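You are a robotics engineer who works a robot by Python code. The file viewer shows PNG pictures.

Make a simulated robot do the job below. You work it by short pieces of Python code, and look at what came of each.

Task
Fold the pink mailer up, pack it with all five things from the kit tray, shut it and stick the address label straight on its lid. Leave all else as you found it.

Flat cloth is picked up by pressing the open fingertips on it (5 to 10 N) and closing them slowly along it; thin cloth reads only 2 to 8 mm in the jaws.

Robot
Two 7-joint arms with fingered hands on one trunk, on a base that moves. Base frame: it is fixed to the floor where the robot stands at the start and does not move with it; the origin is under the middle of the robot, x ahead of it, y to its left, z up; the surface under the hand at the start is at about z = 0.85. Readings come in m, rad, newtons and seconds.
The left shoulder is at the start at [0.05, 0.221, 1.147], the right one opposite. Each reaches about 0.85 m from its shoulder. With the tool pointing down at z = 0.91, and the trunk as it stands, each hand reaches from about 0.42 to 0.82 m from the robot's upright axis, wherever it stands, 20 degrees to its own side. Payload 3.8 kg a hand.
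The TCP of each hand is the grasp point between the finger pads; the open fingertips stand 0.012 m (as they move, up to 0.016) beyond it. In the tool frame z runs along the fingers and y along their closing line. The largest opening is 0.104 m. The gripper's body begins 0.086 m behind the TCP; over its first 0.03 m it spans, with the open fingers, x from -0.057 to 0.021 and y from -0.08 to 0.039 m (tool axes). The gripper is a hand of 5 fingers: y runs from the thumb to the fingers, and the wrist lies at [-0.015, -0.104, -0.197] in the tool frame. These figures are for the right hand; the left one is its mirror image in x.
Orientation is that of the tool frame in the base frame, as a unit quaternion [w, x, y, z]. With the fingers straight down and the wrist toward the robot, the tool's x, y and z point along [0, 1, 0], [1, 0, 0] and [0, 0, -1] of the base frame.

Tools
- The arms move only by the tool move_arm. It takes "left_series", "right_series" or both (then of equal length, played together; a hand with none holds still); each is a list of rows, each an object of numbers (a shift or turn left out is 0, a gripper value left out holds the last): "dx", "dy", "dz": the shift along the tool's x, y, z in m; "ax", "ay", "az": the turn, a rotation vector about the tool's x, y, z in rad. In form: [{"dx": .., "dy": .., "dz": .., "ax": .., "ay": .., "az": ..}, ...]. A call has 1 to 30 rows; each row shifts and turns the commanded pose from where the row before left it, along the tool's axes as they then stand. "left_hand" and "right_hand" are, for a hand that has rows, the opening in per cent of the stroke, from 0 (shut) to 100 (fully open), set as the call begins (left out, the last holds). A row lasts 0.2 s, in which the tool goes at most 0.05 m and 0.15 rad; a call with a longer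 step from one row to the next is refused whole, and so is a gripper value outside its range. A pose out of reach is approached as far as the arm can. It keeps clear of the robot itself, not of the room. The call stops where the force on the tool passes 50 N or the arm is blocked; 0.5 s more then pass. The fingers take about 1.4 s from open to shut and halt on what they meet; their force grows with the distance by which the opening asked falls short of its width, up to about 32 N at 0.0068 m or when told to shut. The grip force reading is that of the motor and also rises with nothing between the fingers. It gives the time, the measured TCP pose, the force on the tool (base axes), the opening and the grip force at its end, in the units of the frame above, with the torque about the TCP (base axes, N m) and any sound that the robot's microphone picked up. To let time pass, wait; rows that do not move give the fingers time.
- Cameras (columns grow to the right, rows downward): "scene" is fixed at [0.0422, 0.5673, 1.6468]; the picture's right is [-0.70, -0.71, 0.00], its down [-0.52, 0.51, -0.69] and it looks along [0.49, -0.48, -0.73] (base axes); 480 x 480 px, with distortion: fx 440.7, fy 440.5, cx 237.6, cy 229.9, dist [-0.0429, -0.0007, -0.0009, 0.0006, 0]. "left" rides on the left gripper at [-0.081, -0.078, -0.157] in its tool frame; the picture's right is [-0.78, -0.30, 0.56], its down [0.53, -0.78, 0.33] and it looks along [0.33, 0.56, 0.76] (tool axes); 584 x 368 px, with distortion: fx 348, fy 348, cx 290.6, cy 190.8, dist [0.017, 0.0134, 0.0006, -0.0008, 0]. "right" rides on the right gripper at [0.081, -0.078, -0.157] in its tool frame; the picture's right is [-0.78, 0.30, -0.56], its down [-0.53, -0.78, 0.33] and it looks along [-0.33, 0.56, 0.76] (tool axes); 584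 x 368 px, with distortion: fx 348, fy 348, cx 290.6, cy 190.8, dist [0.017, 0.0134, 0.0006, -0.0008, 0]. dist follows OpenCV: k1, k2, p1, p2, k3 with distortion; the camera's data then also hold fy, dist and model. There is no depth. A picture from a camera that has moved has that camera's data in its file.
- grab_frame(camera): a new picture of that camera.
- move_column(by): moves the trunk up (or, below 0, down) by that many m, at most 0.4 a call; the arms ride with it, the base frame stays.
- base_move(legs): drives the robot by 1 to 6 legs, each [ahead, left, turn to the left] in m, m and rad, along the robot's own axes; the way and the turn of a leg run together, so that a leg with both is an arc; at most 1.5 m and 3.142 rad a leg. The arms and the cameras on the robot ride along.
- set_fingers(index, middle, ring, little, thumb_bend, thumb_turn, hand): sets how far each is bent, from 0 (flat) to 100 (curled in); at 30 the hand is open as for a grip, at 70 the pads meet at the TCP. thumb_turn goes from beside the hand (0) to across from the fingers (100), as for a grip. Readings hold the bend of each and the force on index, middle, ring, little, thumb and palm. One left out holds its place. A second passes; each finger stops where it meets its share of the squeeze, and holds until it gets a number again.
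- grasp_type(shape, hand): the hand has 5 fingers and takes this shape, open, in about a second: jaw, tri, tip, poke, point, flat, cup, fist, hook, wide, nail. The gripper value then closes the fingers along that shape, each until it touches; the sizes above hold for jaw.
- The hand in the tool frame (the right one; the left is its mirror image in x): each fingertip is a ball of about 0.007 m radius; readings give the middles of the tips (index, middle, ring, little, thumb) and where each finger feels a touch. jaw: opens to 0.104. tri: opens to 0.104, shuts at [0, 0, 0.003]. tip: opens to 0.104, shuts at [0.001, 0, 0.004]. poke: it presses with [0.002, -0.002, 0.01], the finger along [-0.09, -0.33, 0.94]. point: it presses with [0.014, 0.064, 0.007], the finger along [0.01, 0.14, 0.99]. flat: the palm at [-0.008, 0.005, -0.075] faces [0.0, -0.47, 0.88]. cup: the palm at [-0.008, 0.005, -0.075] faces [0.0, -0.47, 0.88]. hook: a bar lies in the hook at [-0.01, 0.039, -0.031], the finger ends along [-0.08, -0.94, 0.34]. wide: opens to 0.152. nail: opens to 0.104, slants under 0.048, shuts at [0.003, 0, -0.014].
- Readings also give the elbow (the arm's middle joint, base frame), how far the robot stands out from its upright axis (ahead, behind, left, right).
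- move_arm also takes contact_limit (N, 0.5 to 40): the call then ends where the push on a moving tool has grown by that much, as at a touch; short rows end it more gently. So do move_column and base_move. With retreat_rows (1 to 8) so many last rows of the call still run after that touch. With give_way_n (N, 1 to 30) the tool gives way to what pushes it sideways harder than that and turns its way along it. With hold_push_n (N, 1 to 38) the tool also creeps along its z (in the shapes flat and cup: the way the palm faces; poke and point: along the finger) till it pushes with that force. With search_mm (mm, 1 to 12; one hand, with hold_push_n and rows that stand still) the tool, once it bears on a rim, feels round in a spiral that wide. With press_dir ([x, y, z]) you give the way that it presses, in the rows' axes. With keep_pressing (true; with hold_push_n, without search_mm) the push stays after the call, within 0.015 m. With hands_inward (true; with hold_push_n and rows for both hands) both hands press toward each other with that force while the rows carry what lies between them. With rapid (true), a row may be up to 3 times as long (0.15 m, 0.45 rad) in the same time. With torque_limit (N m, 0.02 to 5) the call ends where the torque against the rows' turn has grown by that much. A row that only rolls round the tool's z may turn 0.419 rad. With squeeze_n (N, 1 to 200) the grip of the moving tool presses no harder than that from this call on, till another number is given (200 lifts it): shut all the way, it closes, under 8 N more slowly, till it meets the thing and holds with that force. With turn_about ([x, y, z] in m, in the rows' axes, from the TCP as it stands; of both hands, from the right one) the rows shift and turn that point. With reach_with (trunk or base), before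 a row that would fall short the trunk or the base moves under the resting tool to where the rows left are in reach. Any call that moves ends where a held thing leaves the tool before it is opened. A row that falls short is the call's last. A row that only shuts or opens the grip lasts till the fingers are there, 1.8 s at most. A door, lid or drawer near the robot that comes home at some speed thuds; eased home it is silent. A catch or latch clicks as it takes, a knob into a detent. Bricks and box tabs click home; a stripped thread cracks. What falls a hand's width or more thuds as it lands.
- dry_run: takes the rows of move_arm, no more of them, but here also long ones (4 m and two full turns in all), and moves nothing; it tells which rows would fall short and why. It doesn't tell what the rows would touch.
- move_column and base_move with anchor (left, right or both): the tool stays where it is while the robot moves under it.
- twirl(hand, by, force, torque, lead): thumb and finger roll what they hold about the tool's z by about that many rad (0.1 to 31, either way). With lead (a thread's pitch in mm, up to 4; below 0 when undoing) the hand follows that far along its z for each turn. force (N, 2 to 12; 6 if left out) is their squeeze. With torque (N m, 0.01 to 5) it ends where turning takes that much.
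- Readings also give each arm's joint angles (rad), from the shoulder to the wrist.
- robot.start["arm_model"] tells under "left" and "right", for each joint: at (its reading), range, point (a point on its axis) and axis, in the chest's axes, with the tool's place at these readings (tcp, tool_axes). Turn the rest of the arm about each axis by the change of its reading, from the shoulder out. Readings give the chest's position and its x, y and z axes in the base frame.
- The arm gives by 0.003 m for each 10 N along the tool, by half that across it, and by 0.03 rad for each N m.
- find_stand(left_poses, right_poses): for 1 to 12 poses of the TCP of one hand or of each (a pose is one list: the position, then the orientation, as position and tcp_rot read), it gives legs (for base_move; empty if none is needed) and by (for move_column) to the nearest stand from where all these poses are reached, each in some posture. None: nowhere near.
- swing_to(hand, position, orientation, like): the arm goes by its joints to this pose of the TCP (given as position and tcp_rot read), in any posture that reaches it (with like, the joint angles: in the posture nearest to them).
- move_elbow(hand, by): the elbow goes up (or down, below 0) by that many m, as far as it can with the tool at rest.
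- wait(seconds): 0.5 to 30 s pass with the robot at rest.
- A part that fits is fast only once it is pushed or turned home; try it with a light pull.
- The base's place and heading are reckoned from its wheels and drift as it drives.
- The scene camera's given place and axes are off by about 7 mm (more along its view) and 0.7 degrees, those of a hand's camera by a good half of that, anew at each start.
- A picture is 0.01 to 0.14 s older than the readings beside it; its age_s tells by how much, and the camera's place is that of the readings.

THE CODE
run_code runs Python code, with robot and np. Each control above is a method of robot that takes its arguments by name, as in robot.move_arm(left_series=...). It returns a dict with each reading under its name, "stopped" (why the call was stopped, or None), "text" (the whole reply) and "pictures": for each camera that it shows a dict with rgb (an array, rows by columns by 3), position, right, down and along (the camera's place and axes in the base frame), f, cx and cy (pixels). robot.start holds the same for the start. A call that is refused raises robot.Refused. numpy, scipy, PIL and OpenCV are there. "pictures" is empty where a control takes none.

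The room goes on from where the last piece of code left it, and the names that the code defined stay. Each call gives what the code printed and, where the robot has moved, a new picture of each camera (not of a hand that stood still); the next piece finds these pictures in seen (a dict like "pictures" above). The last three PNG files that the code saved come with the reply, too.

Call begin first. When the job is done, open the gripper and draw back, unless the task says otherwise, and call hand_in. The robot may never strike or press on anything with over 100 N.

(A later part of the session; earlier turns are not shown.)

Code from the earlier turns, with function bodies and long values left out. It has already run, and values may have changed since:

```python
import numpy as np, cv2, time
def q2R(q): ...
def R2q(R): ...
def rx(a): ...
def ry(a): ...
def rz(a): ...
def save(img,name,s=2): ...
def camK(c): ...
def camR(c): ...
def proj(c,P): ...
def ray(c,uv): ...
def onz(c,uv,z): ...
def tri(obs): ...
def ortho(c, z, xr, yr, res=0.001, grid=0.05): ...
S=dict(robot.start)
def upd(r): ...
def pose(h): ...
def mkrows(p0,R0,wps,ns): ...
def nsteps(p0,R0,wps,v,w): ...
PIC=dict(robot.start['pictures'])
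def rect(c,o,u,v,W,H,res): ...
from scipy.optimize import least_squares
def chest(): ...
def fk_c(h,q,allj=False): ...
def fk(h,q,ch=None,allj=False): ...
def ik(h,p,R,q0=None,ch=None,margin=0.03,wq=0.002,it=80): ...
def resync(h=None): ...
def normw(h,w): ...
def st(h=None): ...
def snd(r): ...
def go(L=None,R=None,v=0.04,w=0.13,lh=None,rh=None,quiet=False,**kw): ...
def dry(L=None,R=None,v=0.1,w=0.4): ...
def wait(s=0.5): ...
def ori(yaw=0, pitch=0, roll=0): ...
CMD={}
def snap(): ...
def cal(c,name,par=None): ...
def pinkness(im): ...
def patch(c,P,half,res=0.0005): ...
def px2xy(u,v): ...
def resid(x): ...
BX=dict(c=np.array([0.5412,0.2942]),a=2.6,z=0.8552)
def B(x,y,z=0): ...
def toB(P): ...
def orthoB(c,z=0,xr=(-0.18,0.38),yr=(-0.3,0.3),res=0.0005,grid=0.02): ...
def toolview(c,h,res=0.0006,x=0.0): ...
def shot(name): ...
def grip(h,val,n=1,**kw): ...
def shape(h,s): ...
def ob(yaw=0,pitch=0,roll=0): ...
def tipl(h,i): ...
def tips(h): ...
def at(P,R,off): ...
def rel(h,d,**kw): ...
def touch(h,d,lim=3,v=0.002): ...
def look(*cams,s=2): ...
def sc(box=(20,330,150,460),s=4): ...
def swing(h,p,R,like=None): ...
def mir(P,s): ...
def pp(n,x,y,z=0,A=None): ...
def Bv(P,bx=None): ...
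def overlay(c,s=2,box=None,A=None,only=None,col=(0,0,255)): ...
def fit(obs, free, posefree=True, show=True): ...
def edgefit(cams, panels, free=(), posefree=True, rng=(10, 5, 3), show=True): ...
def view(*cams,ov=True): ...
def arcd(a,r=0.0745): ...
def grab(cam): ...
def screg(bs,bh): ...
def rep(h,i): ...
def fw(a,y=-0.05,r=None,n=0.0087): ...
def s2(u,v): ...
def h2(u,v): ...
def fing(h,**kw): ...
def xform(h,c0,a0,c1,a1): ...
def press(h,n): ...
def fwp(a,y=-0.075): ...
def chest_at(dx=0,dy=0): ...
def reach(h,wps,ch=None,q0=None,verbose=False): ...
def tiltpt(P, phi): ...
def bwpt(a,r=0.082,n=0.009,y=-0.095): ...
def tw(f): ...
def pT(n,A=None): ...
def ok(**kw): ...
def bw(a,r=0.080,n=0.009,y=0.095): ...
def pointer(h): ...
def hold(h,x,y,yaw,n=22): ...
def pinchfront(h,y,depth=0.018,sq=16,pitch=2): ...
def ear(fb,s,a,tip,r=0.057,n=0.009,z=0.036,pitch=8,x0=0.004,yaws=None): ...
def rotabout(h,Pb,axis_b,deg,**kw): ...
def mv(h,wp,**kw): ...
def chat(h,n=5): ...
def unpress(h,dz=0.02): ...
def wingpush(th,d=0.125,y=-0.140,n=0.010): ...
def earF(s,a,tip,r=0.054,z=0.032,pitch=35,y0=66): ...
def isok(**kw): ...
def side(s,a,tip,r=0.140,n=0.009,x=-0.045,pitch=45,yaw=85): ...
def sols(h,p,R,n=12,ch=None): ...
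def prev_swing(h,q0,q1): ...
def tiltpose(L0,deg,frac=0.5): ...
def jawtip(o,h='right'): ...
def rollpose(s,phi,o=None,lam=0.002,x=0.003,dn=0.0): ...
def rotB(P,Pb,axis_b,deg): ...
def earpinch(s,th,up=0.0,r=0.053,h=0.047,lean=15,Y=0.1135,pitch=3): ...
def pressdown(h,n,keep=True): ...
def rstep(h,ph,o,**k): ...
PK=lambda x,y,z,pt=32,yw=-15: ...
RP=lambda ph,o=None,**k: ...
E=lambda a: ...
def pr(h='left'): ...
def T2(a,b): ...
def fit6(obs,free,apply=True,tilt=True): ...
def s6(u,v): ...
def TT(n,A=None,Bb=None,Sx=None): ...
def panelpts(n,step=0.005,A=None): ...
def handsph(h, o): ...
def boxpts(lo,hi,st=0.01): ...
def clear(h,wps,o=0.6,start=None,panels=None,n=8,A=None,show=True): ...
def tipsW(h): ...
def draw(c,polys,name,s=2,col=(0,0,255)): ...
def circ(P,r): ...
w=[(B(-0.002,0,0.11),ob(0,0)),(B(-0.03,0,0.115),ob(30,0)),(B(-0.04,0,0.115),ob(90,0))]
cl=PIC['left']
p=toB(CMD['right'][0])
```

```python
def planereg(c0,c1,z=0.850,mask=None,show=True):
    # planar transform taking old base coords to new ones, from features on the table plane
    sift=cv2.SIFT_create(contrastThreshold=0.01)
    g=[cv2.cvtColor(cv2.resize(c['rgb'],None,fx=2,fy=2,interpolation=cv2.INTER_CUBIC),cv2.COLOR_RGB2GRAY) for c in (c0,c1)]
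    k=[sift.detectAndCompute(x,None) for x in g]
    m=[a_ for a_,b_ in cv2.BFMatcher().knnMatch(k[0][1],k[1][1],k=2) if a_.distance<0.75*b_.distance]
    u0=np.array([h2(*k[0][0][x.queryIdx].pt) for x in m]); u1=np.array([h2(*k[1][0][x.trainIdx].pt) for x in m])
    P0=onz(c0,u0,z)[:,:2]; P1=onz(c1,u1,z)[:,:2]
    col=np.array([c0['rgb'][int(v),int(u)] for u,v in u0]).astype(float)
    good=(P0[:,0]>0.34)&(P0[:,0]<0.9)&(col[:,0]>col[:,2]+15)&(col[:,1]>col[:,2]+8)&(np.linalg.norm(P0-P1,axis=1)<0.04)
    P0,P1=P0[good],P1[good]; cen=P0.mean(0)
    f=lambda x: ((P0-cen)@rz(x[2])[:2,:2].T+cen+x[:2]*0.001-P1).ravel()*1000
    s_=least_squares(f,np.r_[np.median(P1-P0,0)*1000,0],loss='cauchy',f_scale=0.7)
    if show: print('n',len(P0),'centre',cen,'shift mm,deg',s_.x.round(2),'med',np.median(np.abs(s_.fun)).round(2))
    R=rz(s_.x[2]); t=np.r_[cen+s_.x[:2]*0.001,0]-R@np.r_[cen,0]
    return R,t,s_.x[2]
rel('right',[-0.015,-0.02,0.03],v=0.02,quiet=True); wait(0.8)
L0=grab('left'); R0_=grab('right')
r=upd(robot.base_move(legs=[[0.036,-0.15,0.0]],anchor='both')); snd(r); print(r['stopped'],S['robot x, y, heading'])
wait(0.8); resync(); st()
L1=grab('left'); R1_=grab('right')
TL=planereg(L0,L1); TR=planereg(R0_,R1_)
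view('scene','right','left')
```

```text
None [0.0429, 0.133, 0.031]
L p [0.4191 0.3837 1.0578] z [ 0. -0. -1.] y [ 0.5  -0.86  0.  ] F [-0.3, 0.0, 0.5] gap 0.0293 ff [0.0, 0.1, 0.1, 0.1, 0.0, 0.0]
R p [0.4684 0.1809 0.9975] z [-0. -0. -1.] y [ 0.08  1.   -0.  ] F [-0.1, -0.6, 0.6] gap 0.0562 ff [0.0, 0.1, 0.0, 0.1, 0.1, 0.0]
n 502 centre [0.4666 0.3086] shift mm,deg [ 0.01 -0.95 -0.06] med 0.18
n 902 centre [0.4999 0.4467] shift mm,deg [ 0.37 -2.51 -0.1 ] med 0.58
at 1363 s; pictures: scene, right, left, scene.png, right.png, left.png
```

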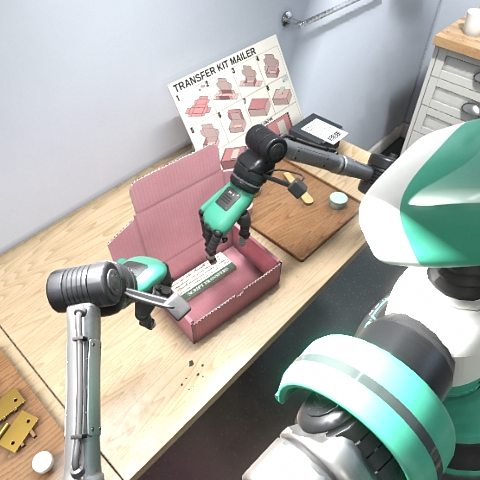

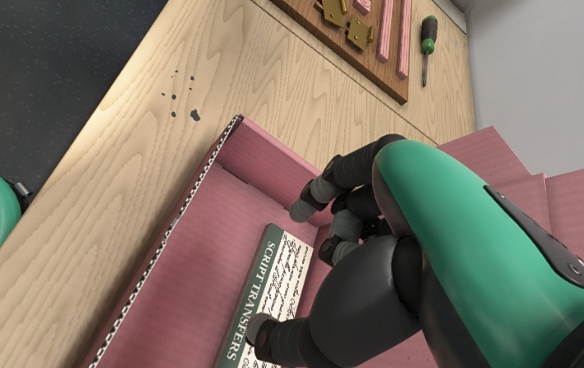

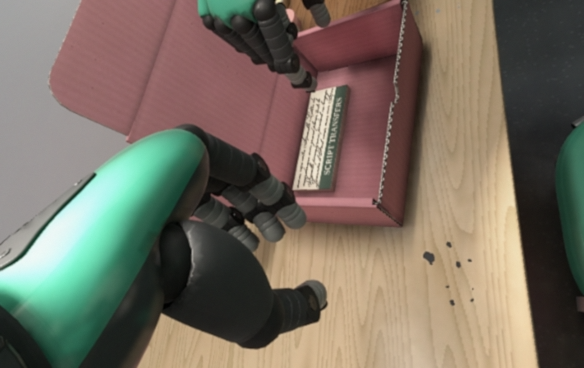

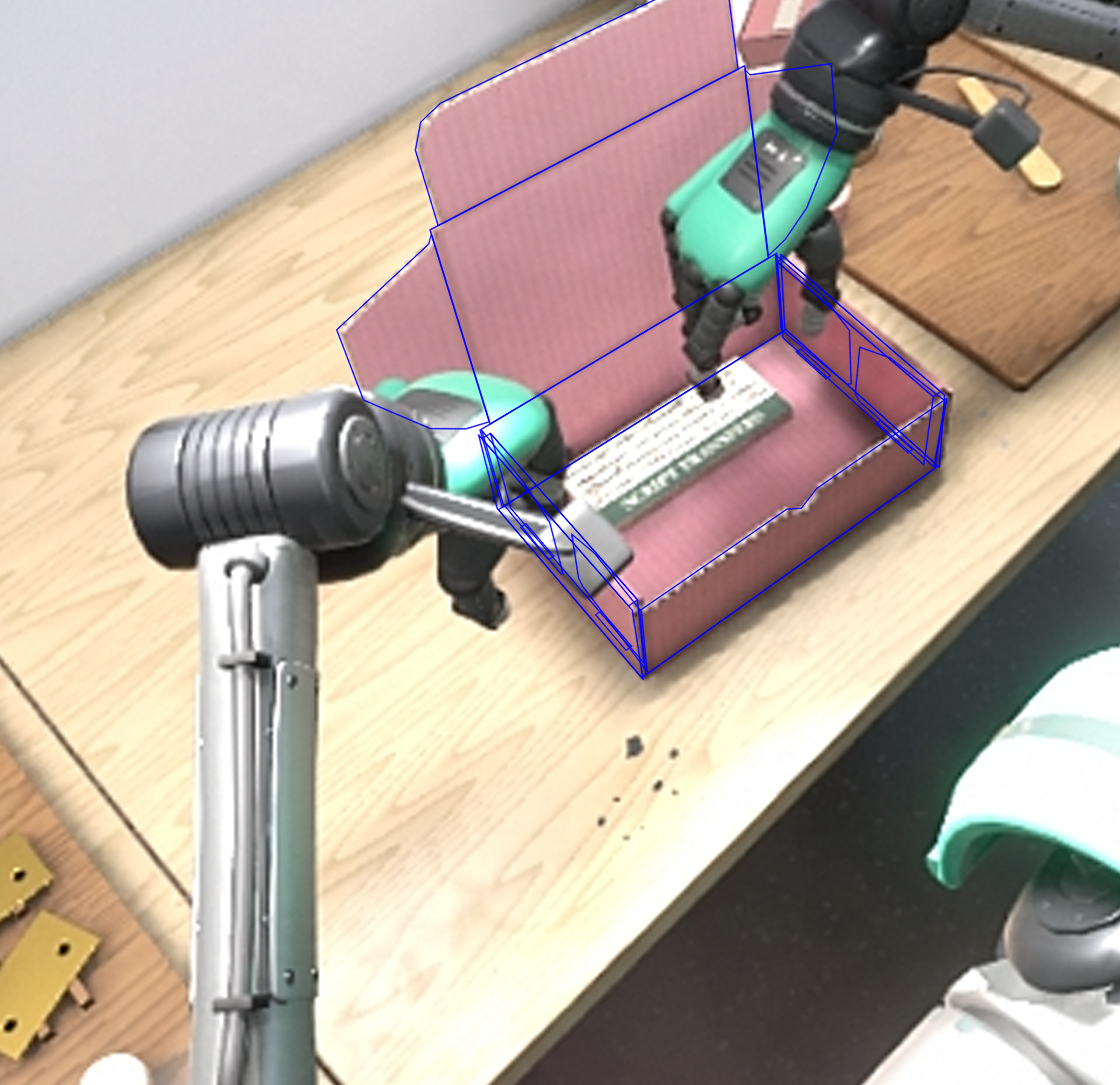

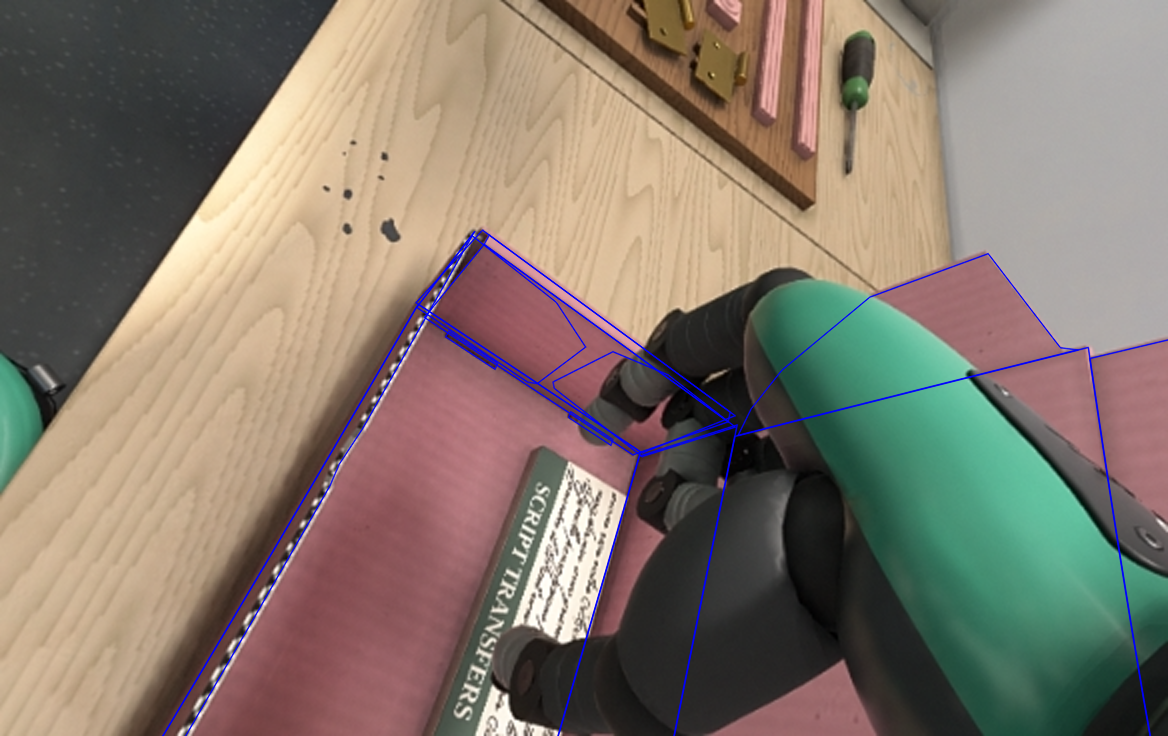

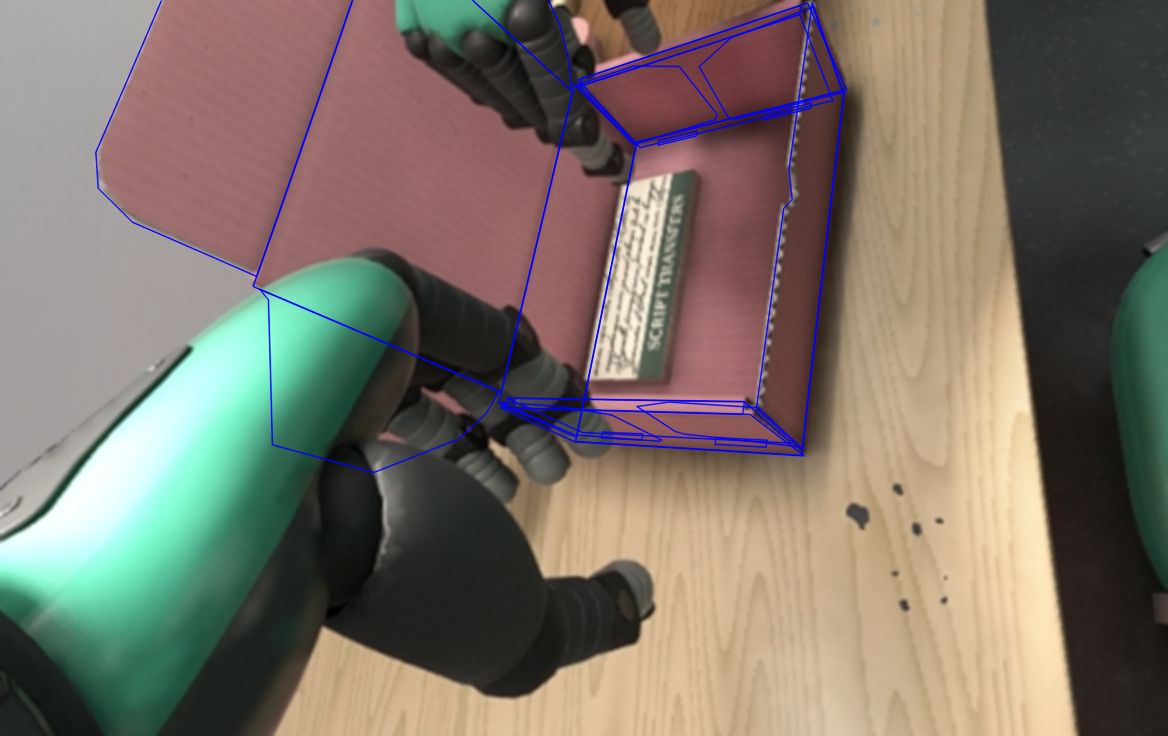

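```python
b0=dict(BX); BX['c']=BX['c']+np.array([0.0,-0.0013]); screg(b0,BX)
WAX=np.array([0.6671,-0.0966,0.8735]); PINK=np.array([0.6267,-0.0266,0.881]); GREEN=np.array([0.472,-0.2203,0.880])
Rw=ori(72,0)
w=[(np.array([0.48,-0.02,0.995]),Rw),(np.array([0.54,-0.10,0.98]),Rw),(np.r_[WAX[:2],0.915],Rw)]
print(isok(R=w+[(np.r_[WAX[:2],0.868],Rw)])); clear('right',w+[(np.r_[WAX[:2],0.868],Rw)],0.75)
shape('right','tri')
go(R=w,rh=74,v=0.035,quiet=True); wait(0.7); st('right'); print(tipsW('right'))
c=grab('right'); draw(c,[circ(WAX,0.0285),circ(PINK,0.023)],'right.png')
```

```text
ok
  leg 0 clear 28 mm ('wR', 'fing', np.float64(1.0))
  leg 1 clear 15 mm ('wR', 'fing', np.float64(0.25))
  leg 2 clear 22 mm ('card', 'fing', np.float64(1.0))
  leg 3 clear 9 mm ('card', 'fing', np.float64(1.0))
R p [ 0.6665 -0.0959  0.9153] z [ 0. -0. -1.] y [ 0.31  0.95 -0.  ] F [0.3, 0.8, 0.7] gap 0.0751 ff [0.1, 0.0, 0.0, 0.1, 0.1, 0.0]
[[ 0.6716 -0.0508  0.9116]
 [ 0.6894 -0.0556  0.9113]
 [ 0.689  -0.1105  0.9707]
 [ 0.6993 -0.1144  0.9768]
 [ 0.6521 -0.1393  0.9127]]
at 1368 s; pictures: scene, right, right.png
```

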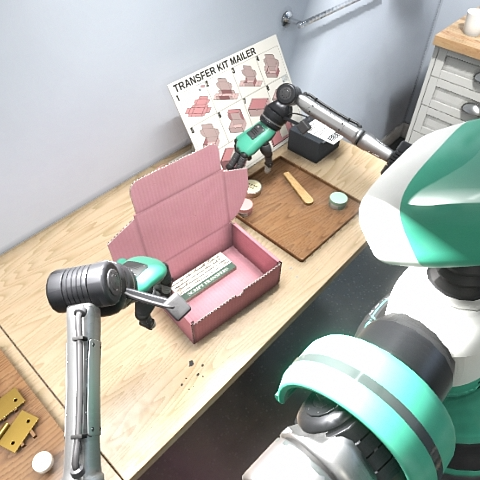

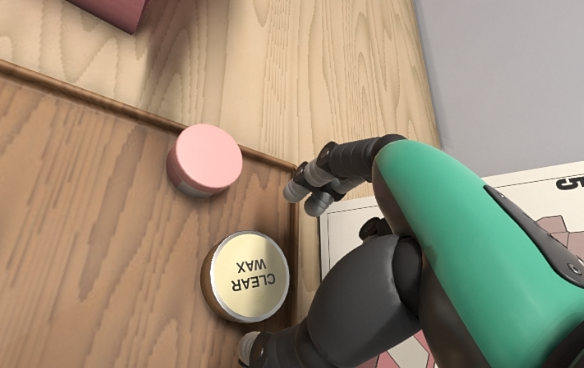

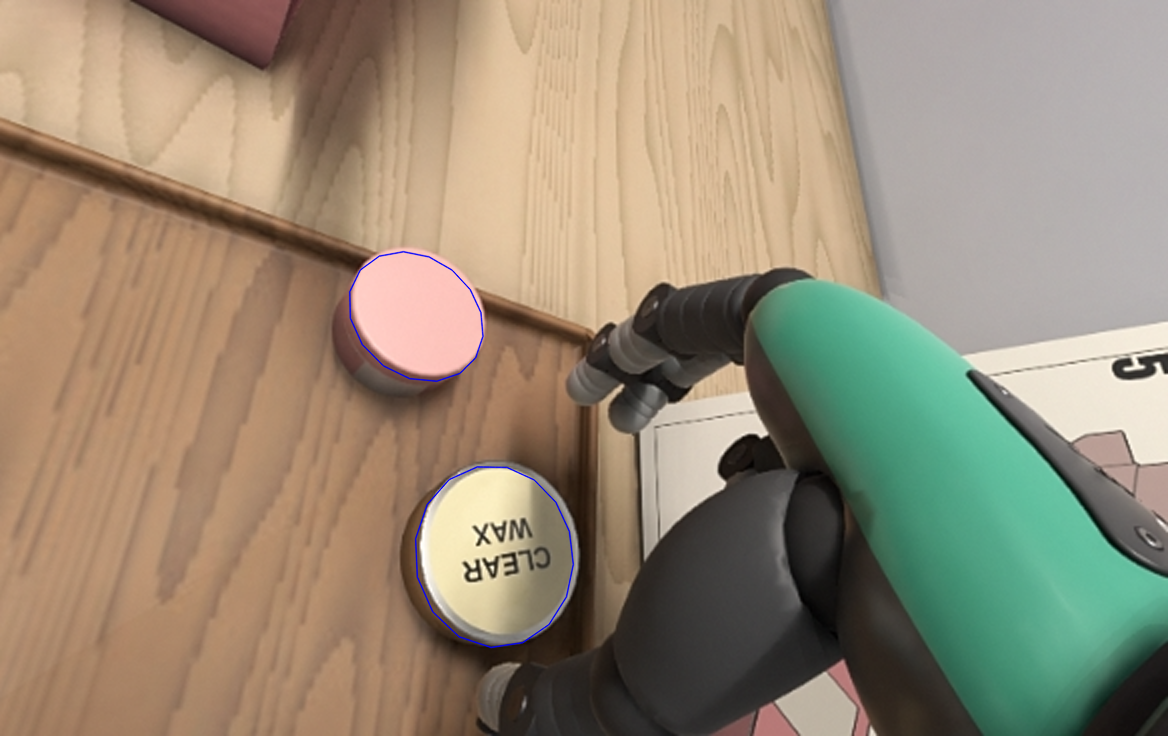

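```python
go(R=(np.array([0.668,-0.0965,0.885]),Rw),v=0.01,quiet=True)
go(R=(np.array([0.668,-0.0965,0.8685]),Rw),v=0.004,contact_limit=2.5); print(tipsW('right')[[0,1,4]])
grip('right',40,1,squeeze_n=8); wait(0.5); st('right'); zg=pose('right')[0][2]-0.855; print(zg)
p,R=CMD['right']; go(R=(p+[-0.004,0,0.03],R),v=0.008,quiet=True); wait(0.5); st('right'); print(S['right_mean force'])
view('right',ov=False)
```

```text
err [ 1.1 -0.3 -0.4] 0.1 deg | R p [ 0.6691 -0.0968  0.8681] z [ 0.  0. -1.] y [0.31 0.95 0.  ] F [-0.1, 0.5, 0.3] gap 0.0751 ff [0.1, 0.1, 0.0, 0.0, 0.0, 0.0]
[[ 0.6742 -0.0517  0.8645]
 [ 0.692  -0.0565  0.8642]
 [ 0.6547 -0.1402  0.8654]]
R p [ 0.6693 -0.0969  0.8684] z [ 0. -0. -1.] y [ 0.31  0.95 -0.  ] F [-0.8, 0.3, 0.0] gap 0.0508 ff [4.5, 3.5, 0.0, 0.1, 8.2, 0.0]
0.013399999999999967
R p [ 0.6652 -0.0973  0.8992] z [ 0. -0. -1.] y [ 0.31  0.95 -0.  ] F [0.1, -0.5, -0.4] gap 0.0508 ff [4.6, 3.4, 0.1, 0.0, 8.1, 0.0]
[0.16, -0.4, -0.32]
at 1374 s; pictures: scene, right, right.png
```

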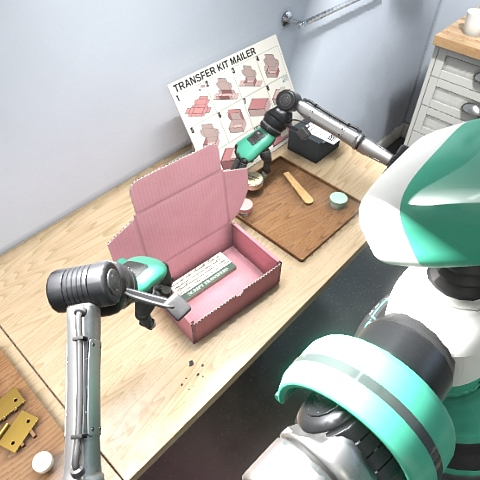

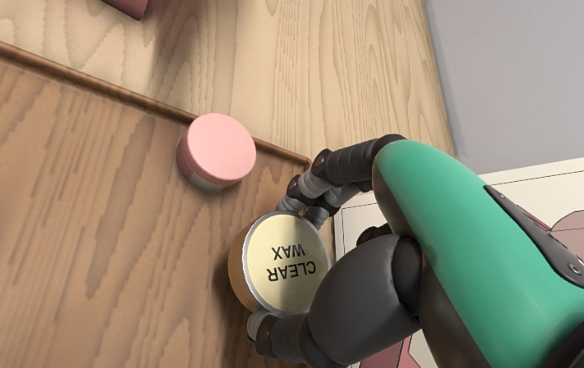

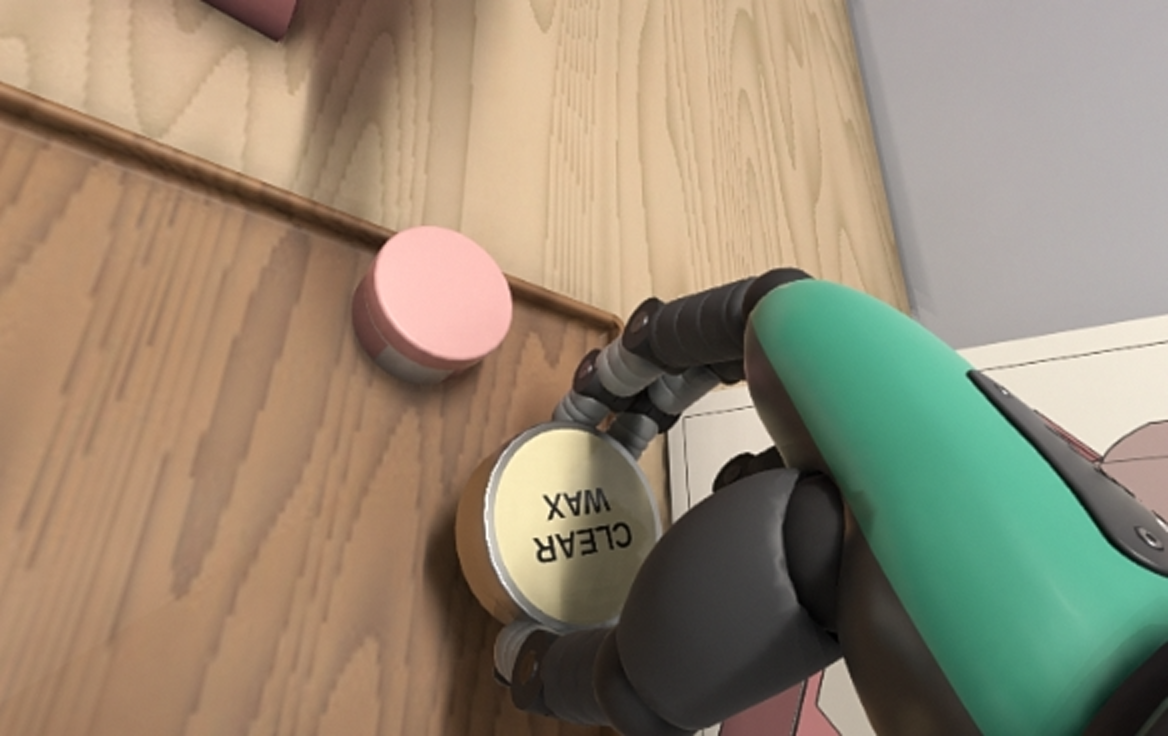

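```python
Rq=ob(90,0)
w=[(np.array([0.60,-0.11,0.94]),Rw),(np.array([0.50,-0.06,0.965]),Rw),(B(-0.022,-0.10,0.112),Rq),(B(-0.022,0,0.108),Rq)]
print(isok(R=w)); clear('right',w+[(B(-0.022,0,0.014),Rq)],0.6)
go(R=w,v=0.025,w=0.1,quiet=True); wait(0.4); resync('right')
go(R=(B(-0.023,0,0.032),Rq),v=0.012,quiet=True); wait(0.4); print(toB(pose('right')[0]))
view('right','left')
```

```text
ok
  leg 0 clear 32 mm ('card', 'fing', np.float64(0.125))
  leg 1 clear 29 mm ('wR', 'fing', np.float64(1.0))
  leg 2 clear 15 mm ('wR', 'fing', np.float64(0.125))
  leg 3 clear 23 mm ('sR', 'thumb', np.float64(0.25))
  leg 4 clear 36 mm ('front', 'fing', np.float64(1.0))
Traceback (most recent call last):
  File "code187", line 4, in <module>
    go(R=w,v=0.025,w=0.1,quiet=True); wait(0.4); resync('right')
                                      ~~~~^^^^^
Refused: 0.4 is not a number from 0.5 to 30
at 1379 s; pictures: scene, right
```

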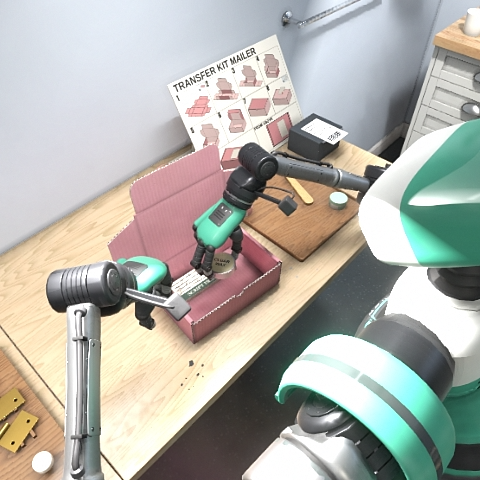

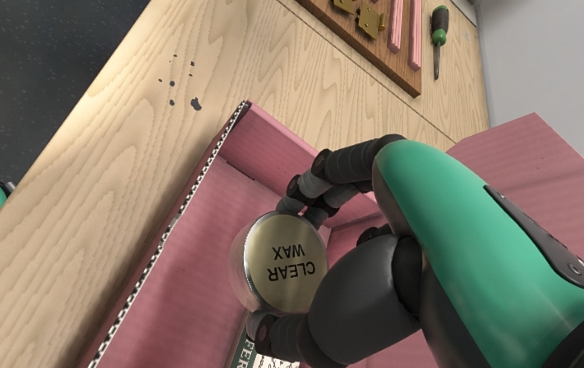

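```python
wait(0.5); resync('right')
go(R=(B(-0.023,0,0.030),Rq),v=0.012,quiet=True); wait(0.5); print(toB(pose('right')[0]))
view('right','left')
```

```text
[-0.0241 -0.0005  0.0285]
at 1382 s; pictures: scene, right, right.png, left.png
```

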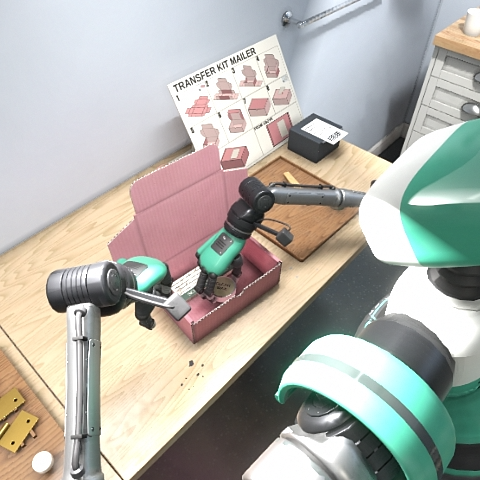

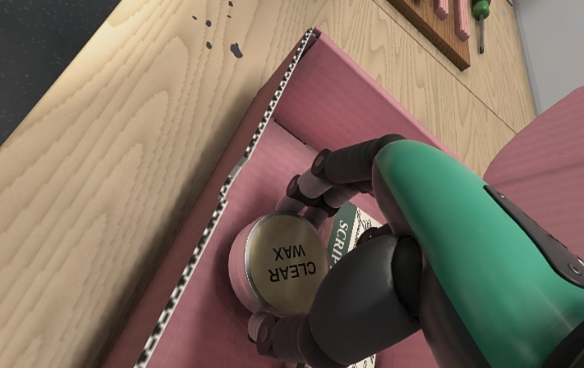

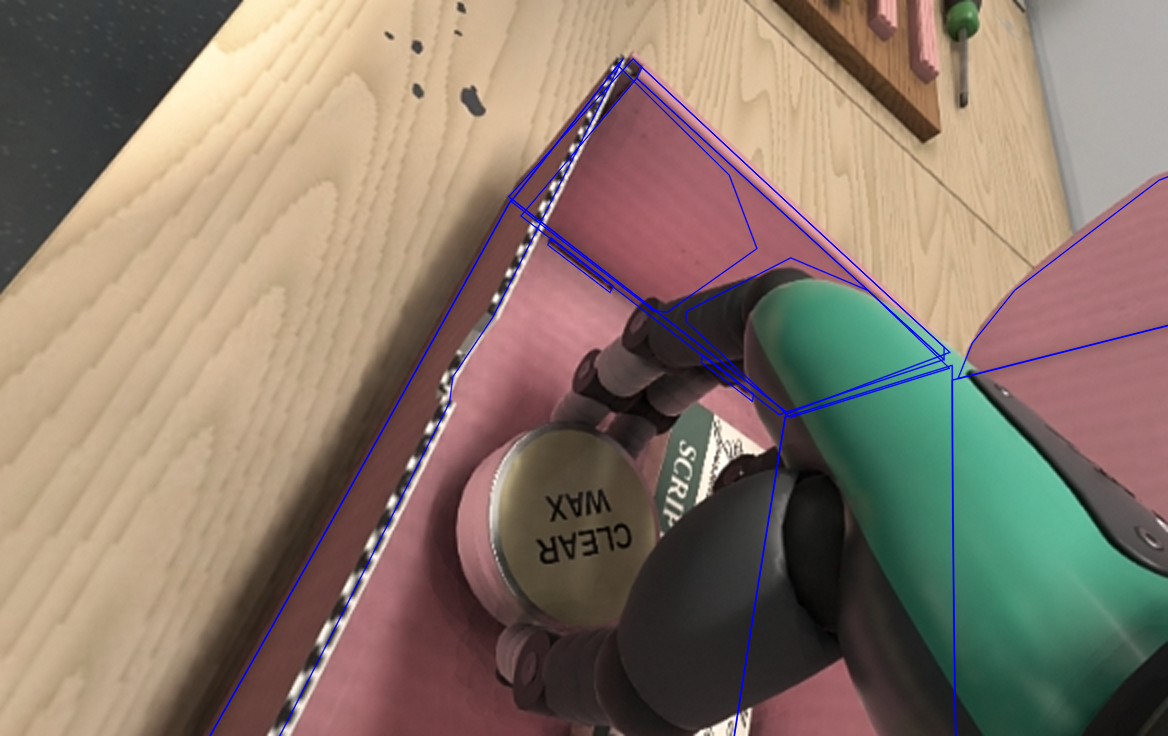

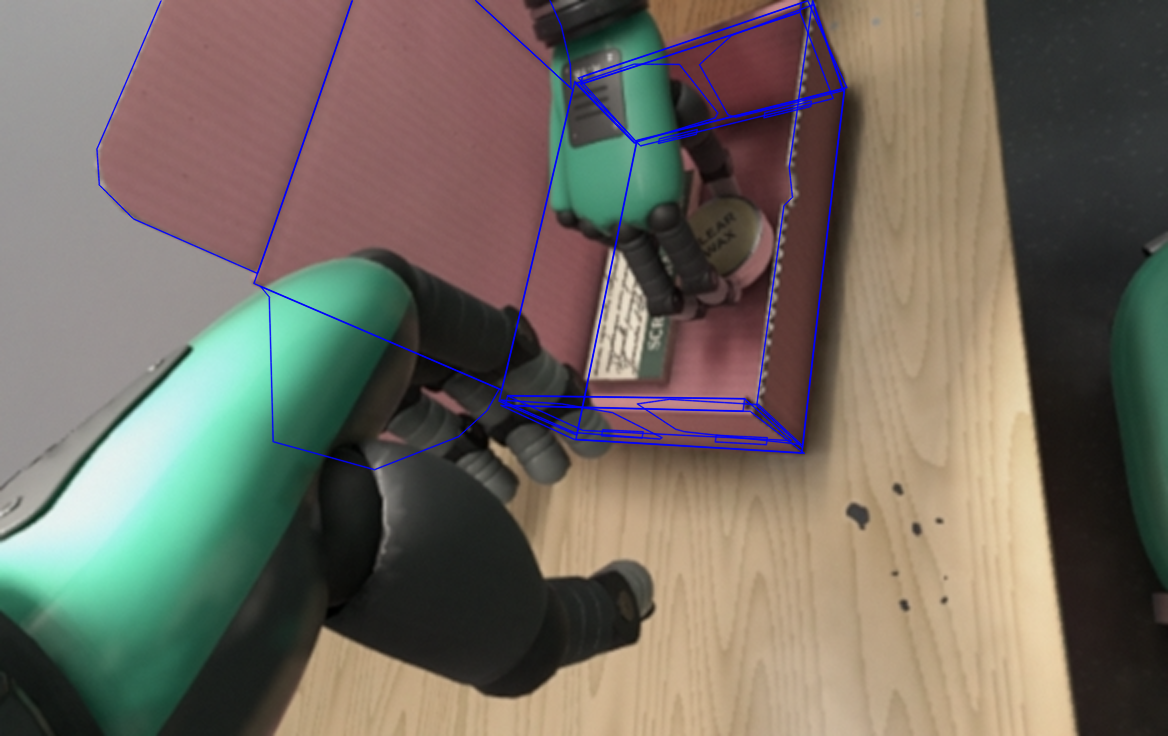

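```python
touch('right',[0,0,-0.022],lim=2); print(toB(pose('right')[0]))
rel('right',[0.005,0,0.0012],v=0.002,quiet=True); wait(0.5); st('right'); print(toB(pose('right')[0]))
grip('right',68,3); wait(0.5); st('right')
rel('right',[0,0,0.025],v=0.008,quiet=True); rel('right',[-0.005,0,0.075],v=0.025,quiet=True)
view('right','left')
```

```text
STOPPED: stopped in row 10 (right hand): the force on the tool changed by as mu
 err [0.8 1.3 5. ] 0.3 deg | R p [0.475  0.1952 0.8669] z [ 0.  0. -1.] y [0.07 1.   0.  ] F [0.6, 0.4, 0.4] gap 0.0501 ff [5.0, 3.1, 0.0, 0.0, 7.8, 0.1]
[-0.0223  0.0014  0.013 ]
R p [0.4793 0.1947 0.8666] z [ 0.  0. -1.] y [0.07 1.   0.  ] F [0.2, -0.4, 1.0] gap 0.0501 ff [4.8, 3.1, 0.0, 0.0, 7.7, 0.0]
[-0.018   0.0012  0.0127]
R p [0.4792 0.1946 0.8667] z [ 0.  0. -1.] y [0.07 1.   0.  ] F [-0.1, 0.4, -0.7] gap 0.0722 ff [0.1, 0.1, 0.0, 0.0, 0.0, 0.0]
at 1390 s; pictures: scene, right, right.png, left.png
```

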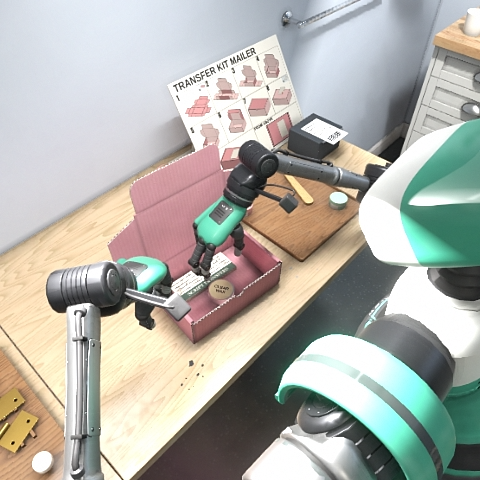

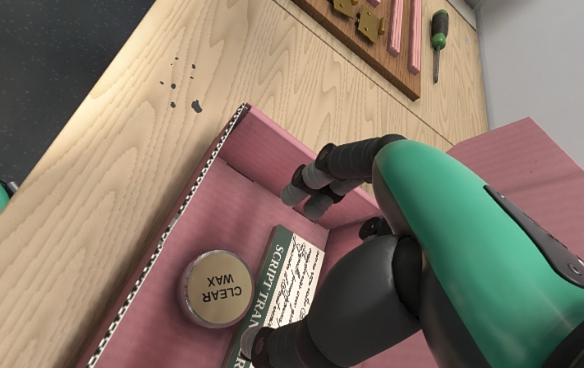

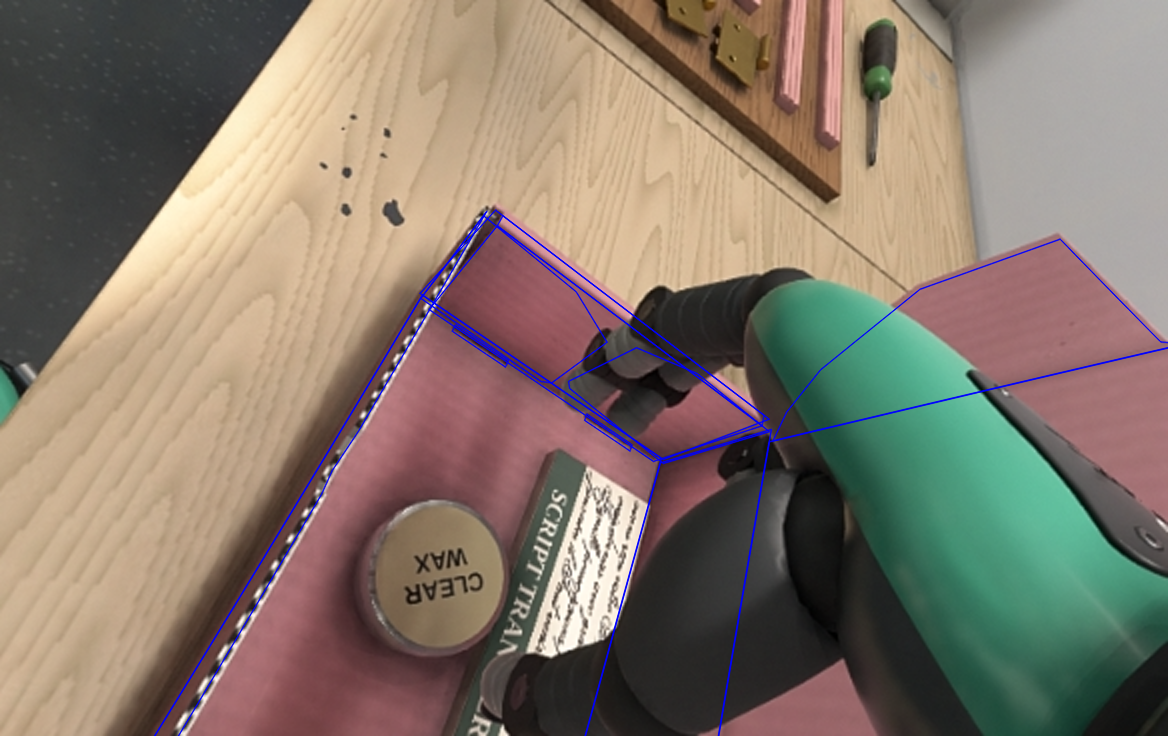

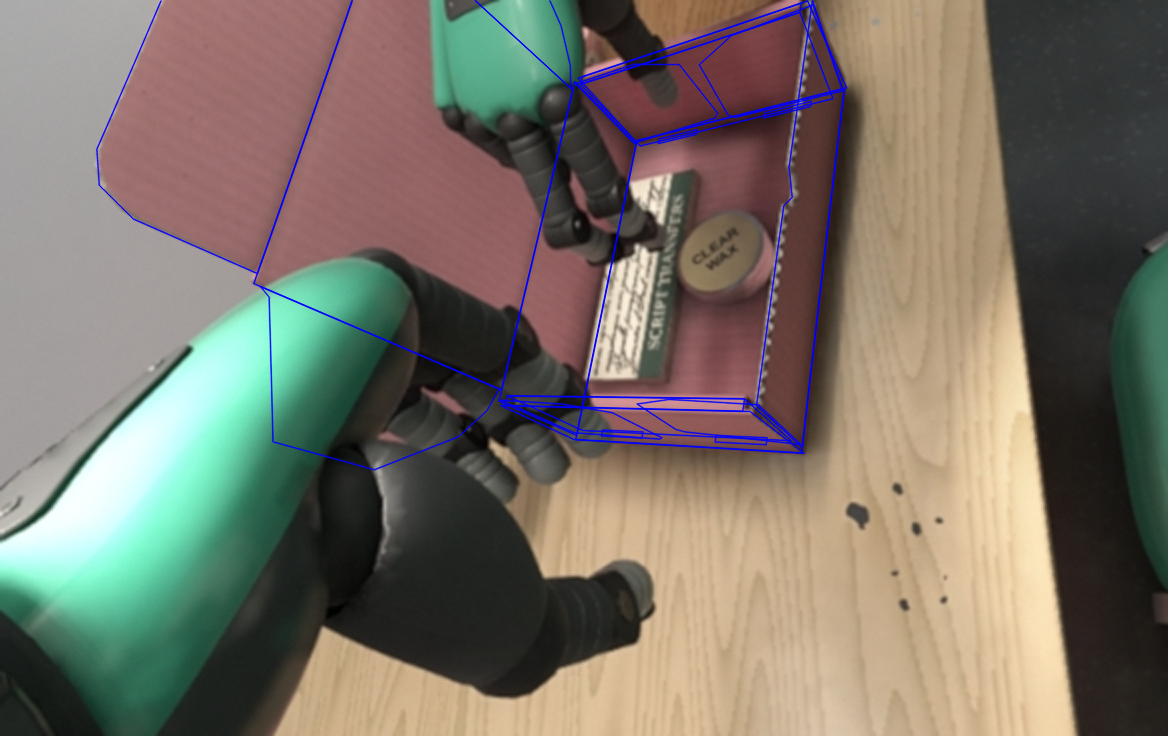

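```python
Rw=ori(45,0)
w=[(np.array([0.48,-0.02,0.985]),ori(72,0)),(np.array([0.56,-0.10,0.96]),ori(55,0)),(np.array([0.62,-0.06,0.935]),Rw),(np.r_[PINK[:2],0.915],Rw)]
print(isok(R=w+[(np.r_[PINK[:2],0.879],Rw)])); clear('right',w+[(np.r_[PINK[:2],0.879],Rw)],0.62)
for y,yaw in ((0.057,0),(0.057,12),(0.057,25),(-0.057,30),(-0.057,45)):
    print(y,yaw); clear('right',(B(-0.014,y,0.024),ob(yaw,0)),0.55,start=(B(-0.014,y,0.11),ob(yaw,0)))
```

```text
ok
  leg 0 clear 27 mm ('wR', 'fing', np.float64(1.0))
  leg 1 clear 15 mm ('wR', 'fing', np.float64(0.25))
  leg 2 clear 53 mm ('wR', 'fing', np.float64(0.25))
  leg 3 clear 44 mm ('wR', 'palm', np.float64(1.0))
  leg 4 clear 41 mm ('card', 'fing', np.float64(1.0))
0.057 0
  leg 0 clear 5 mm ('front', 'thumb', np.float64(1.0))
0.057 12
  leg 0 clear 5 mm ('front', 'thumb', np.float64(1.0))
0.057 25
  leg 0 clear 8 mm ('front', 'thumb', np.float64(1.0))
-0.057 30
  leg 0 clear 10 mm ('front', 'thumb', np.float64(1.0))
-0.057 45
  leg 0 clear 6 mm ('iR', 'thumb', np.float64(0.875))
at 1390 s; pictures: scene
```

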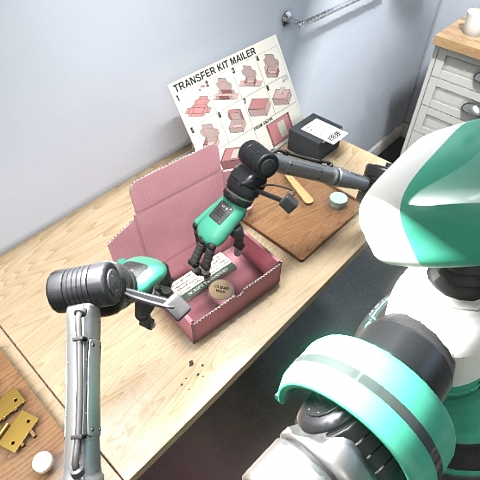

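```python
go(R=w,rh=64,v=0.035,quiet=True); wait(0.7); st('right'); print(tipsW('right')[[0,1,4]])
c=grab('right'); draw(c,[circ(PINK,0.023)],'right.png')
```

```text
R p [ 0.6266 -0.0258  0.9136] z [-0.    0.01 -1.  ] y [0.71 0.71 0.  ] F [-0.5, 0.4, -0.6] gap 0.0674 ff [0.0, 0.0, 0.0, 0.0, 0.1, 0.0]
[[ 0.649   0.0087  0.9103]
 [ 0.6616 -0.003   0.91  ]
 [ 0.5977 -0.0545  0.9099]]
at 1395 s; pictures: scene, right, right.png
```

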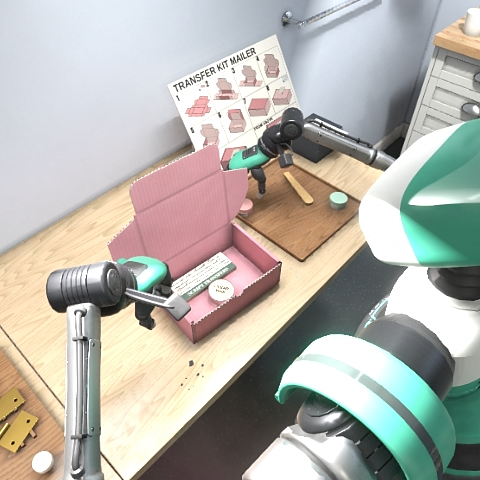

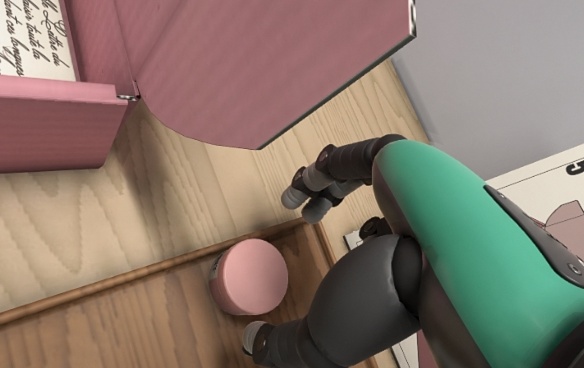

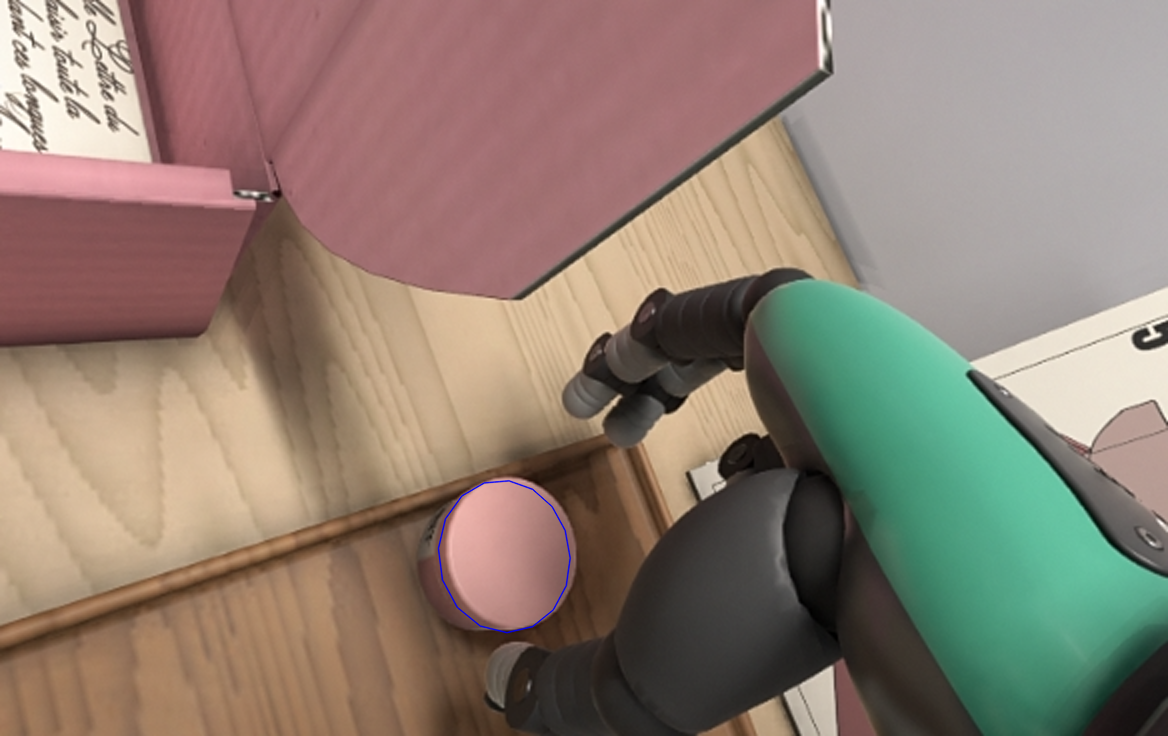

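```python
P=np.array([0.6272,-0.0262,0.8795])
go(R=(P+[0,0,0.016],Rw),v=0.01,quiet=True)
go(R=(P,Rw),v=0.004,contact_limit=2.5); print(tipsW('right')[[0,1,4]])
grip('right',28,1,squeeze_n=8); wait(0.5); st('right'); zg=pose('right')[0][2]-0.855; print(zg)
p,R=CMD['right']; go(R=(p+[0,-0.004,0.024],R),v=0.008,quiet=True); wait(0.5); st('right'); print(S['right_mean force'])
view('right',ov=False)
```

```text
err [ 0.4  1.  -1.2] 0.3 deg | R p [ 0.6276 -0.0252  0.8783] z [-0.    0.01 -1.  ] y [0.71 0.71 0.  ] F [0.7, 0.0, 0.4] gap 0.0674 ff [0.0, 0.0, 0.0, 0.0, 0.0, 0.0]
[[ 0.65    0.0093  0.875 ]
 [ 0.6626 -0.0024  0.8747]
 [ 0.5987 -0.0539  0.8746]]
R p [ 0.628  -0.0253  0.8785] z [ 0.    0.01 -1.  ] y [0.71 0.71 0.  ] F [-0.9, 0.1, -0.2] gap 0.0396 ff [3.5, 4.1, 0.0, 0.1, 7.3, 0.1]
0.023499999999999965
R p [ 0.628  -0.0307  0.9019] z [-0.    0.01 -1.  ] y [0.71 0.71 0.  ] F [-1.2, 0.3, -0.3] gap 0.0395 ff [3.6, 4.0, 0.0, 0.1, 7.2, 0.0]
[0.1, -0.05, -0.45]
at 1400 s; pictures: scene, right, right.png
```

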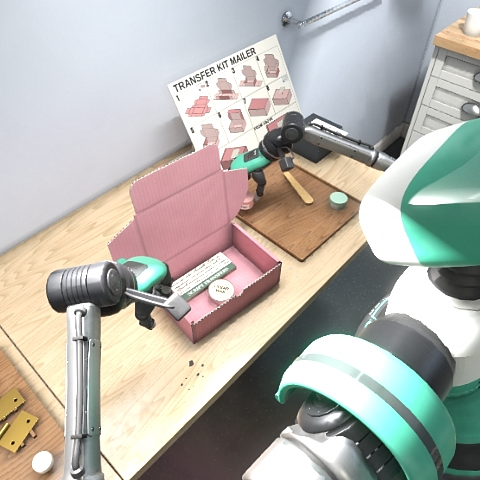

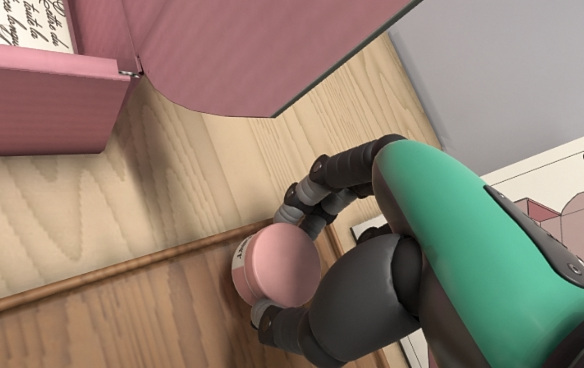

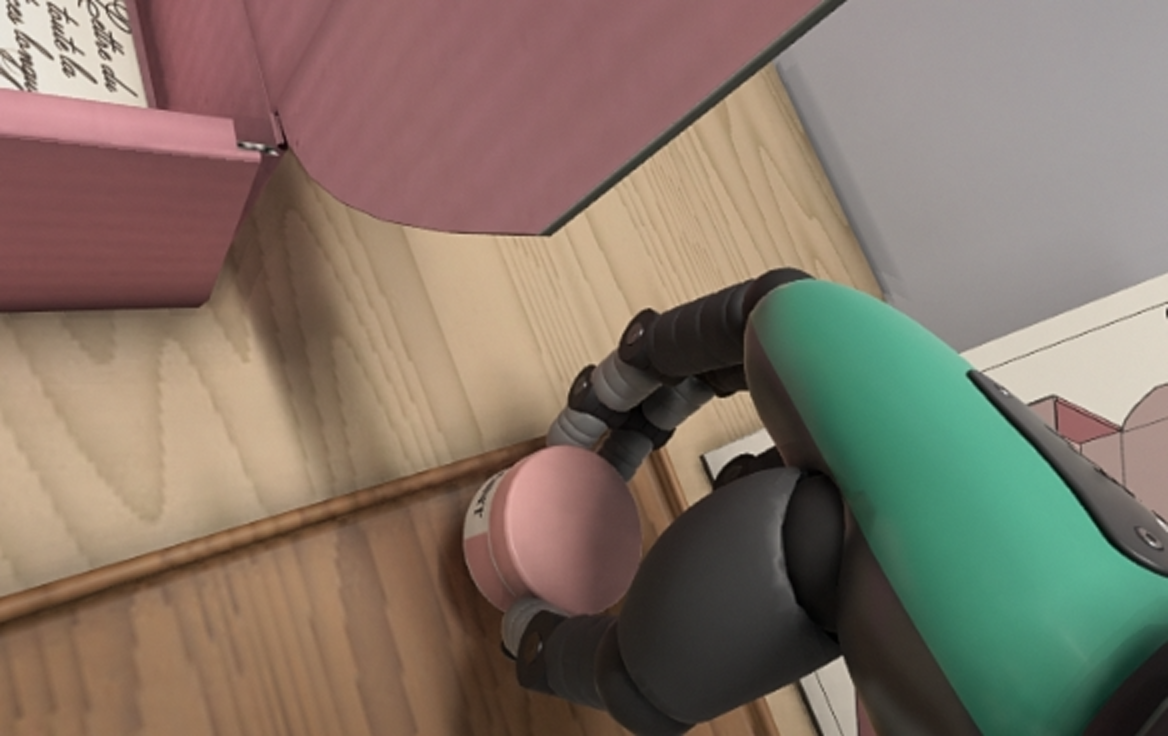

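```python
go(L=(np.array([0.44,0.43,1.058]),ori(-65,0)),v=0.03,quiet=True)
Rq=ob(22,0)
w=[(np.array([0.60,-0.08,0.925]),Rw),(np.array([0.50,-0.05,0.975]),Rw),(B(-0.02,-0.11,0.122),ob(35,0)),(B(-0.017,0.058,0.118),Rq)]
print(isok(R=w)); print(clear('right',w+[(B(-0.016,0.058,0.024),Rq)],0.5,show=False))
go(R=w,v=0.025,w=0.1,quiet=True); wait(0.5); resync('right')
go(R=(B(-0.0165,0.058,0.042),Rq),v=0.012,quiet=True); wait(0.5); print(toB(pose('right')[0]))
view('right','left')
```

```text
ok
0.006721307675061187
[-0.0144  0.057   0.0416]
at 1409 s; pictures: scene, right, left, right.png, left.png
```

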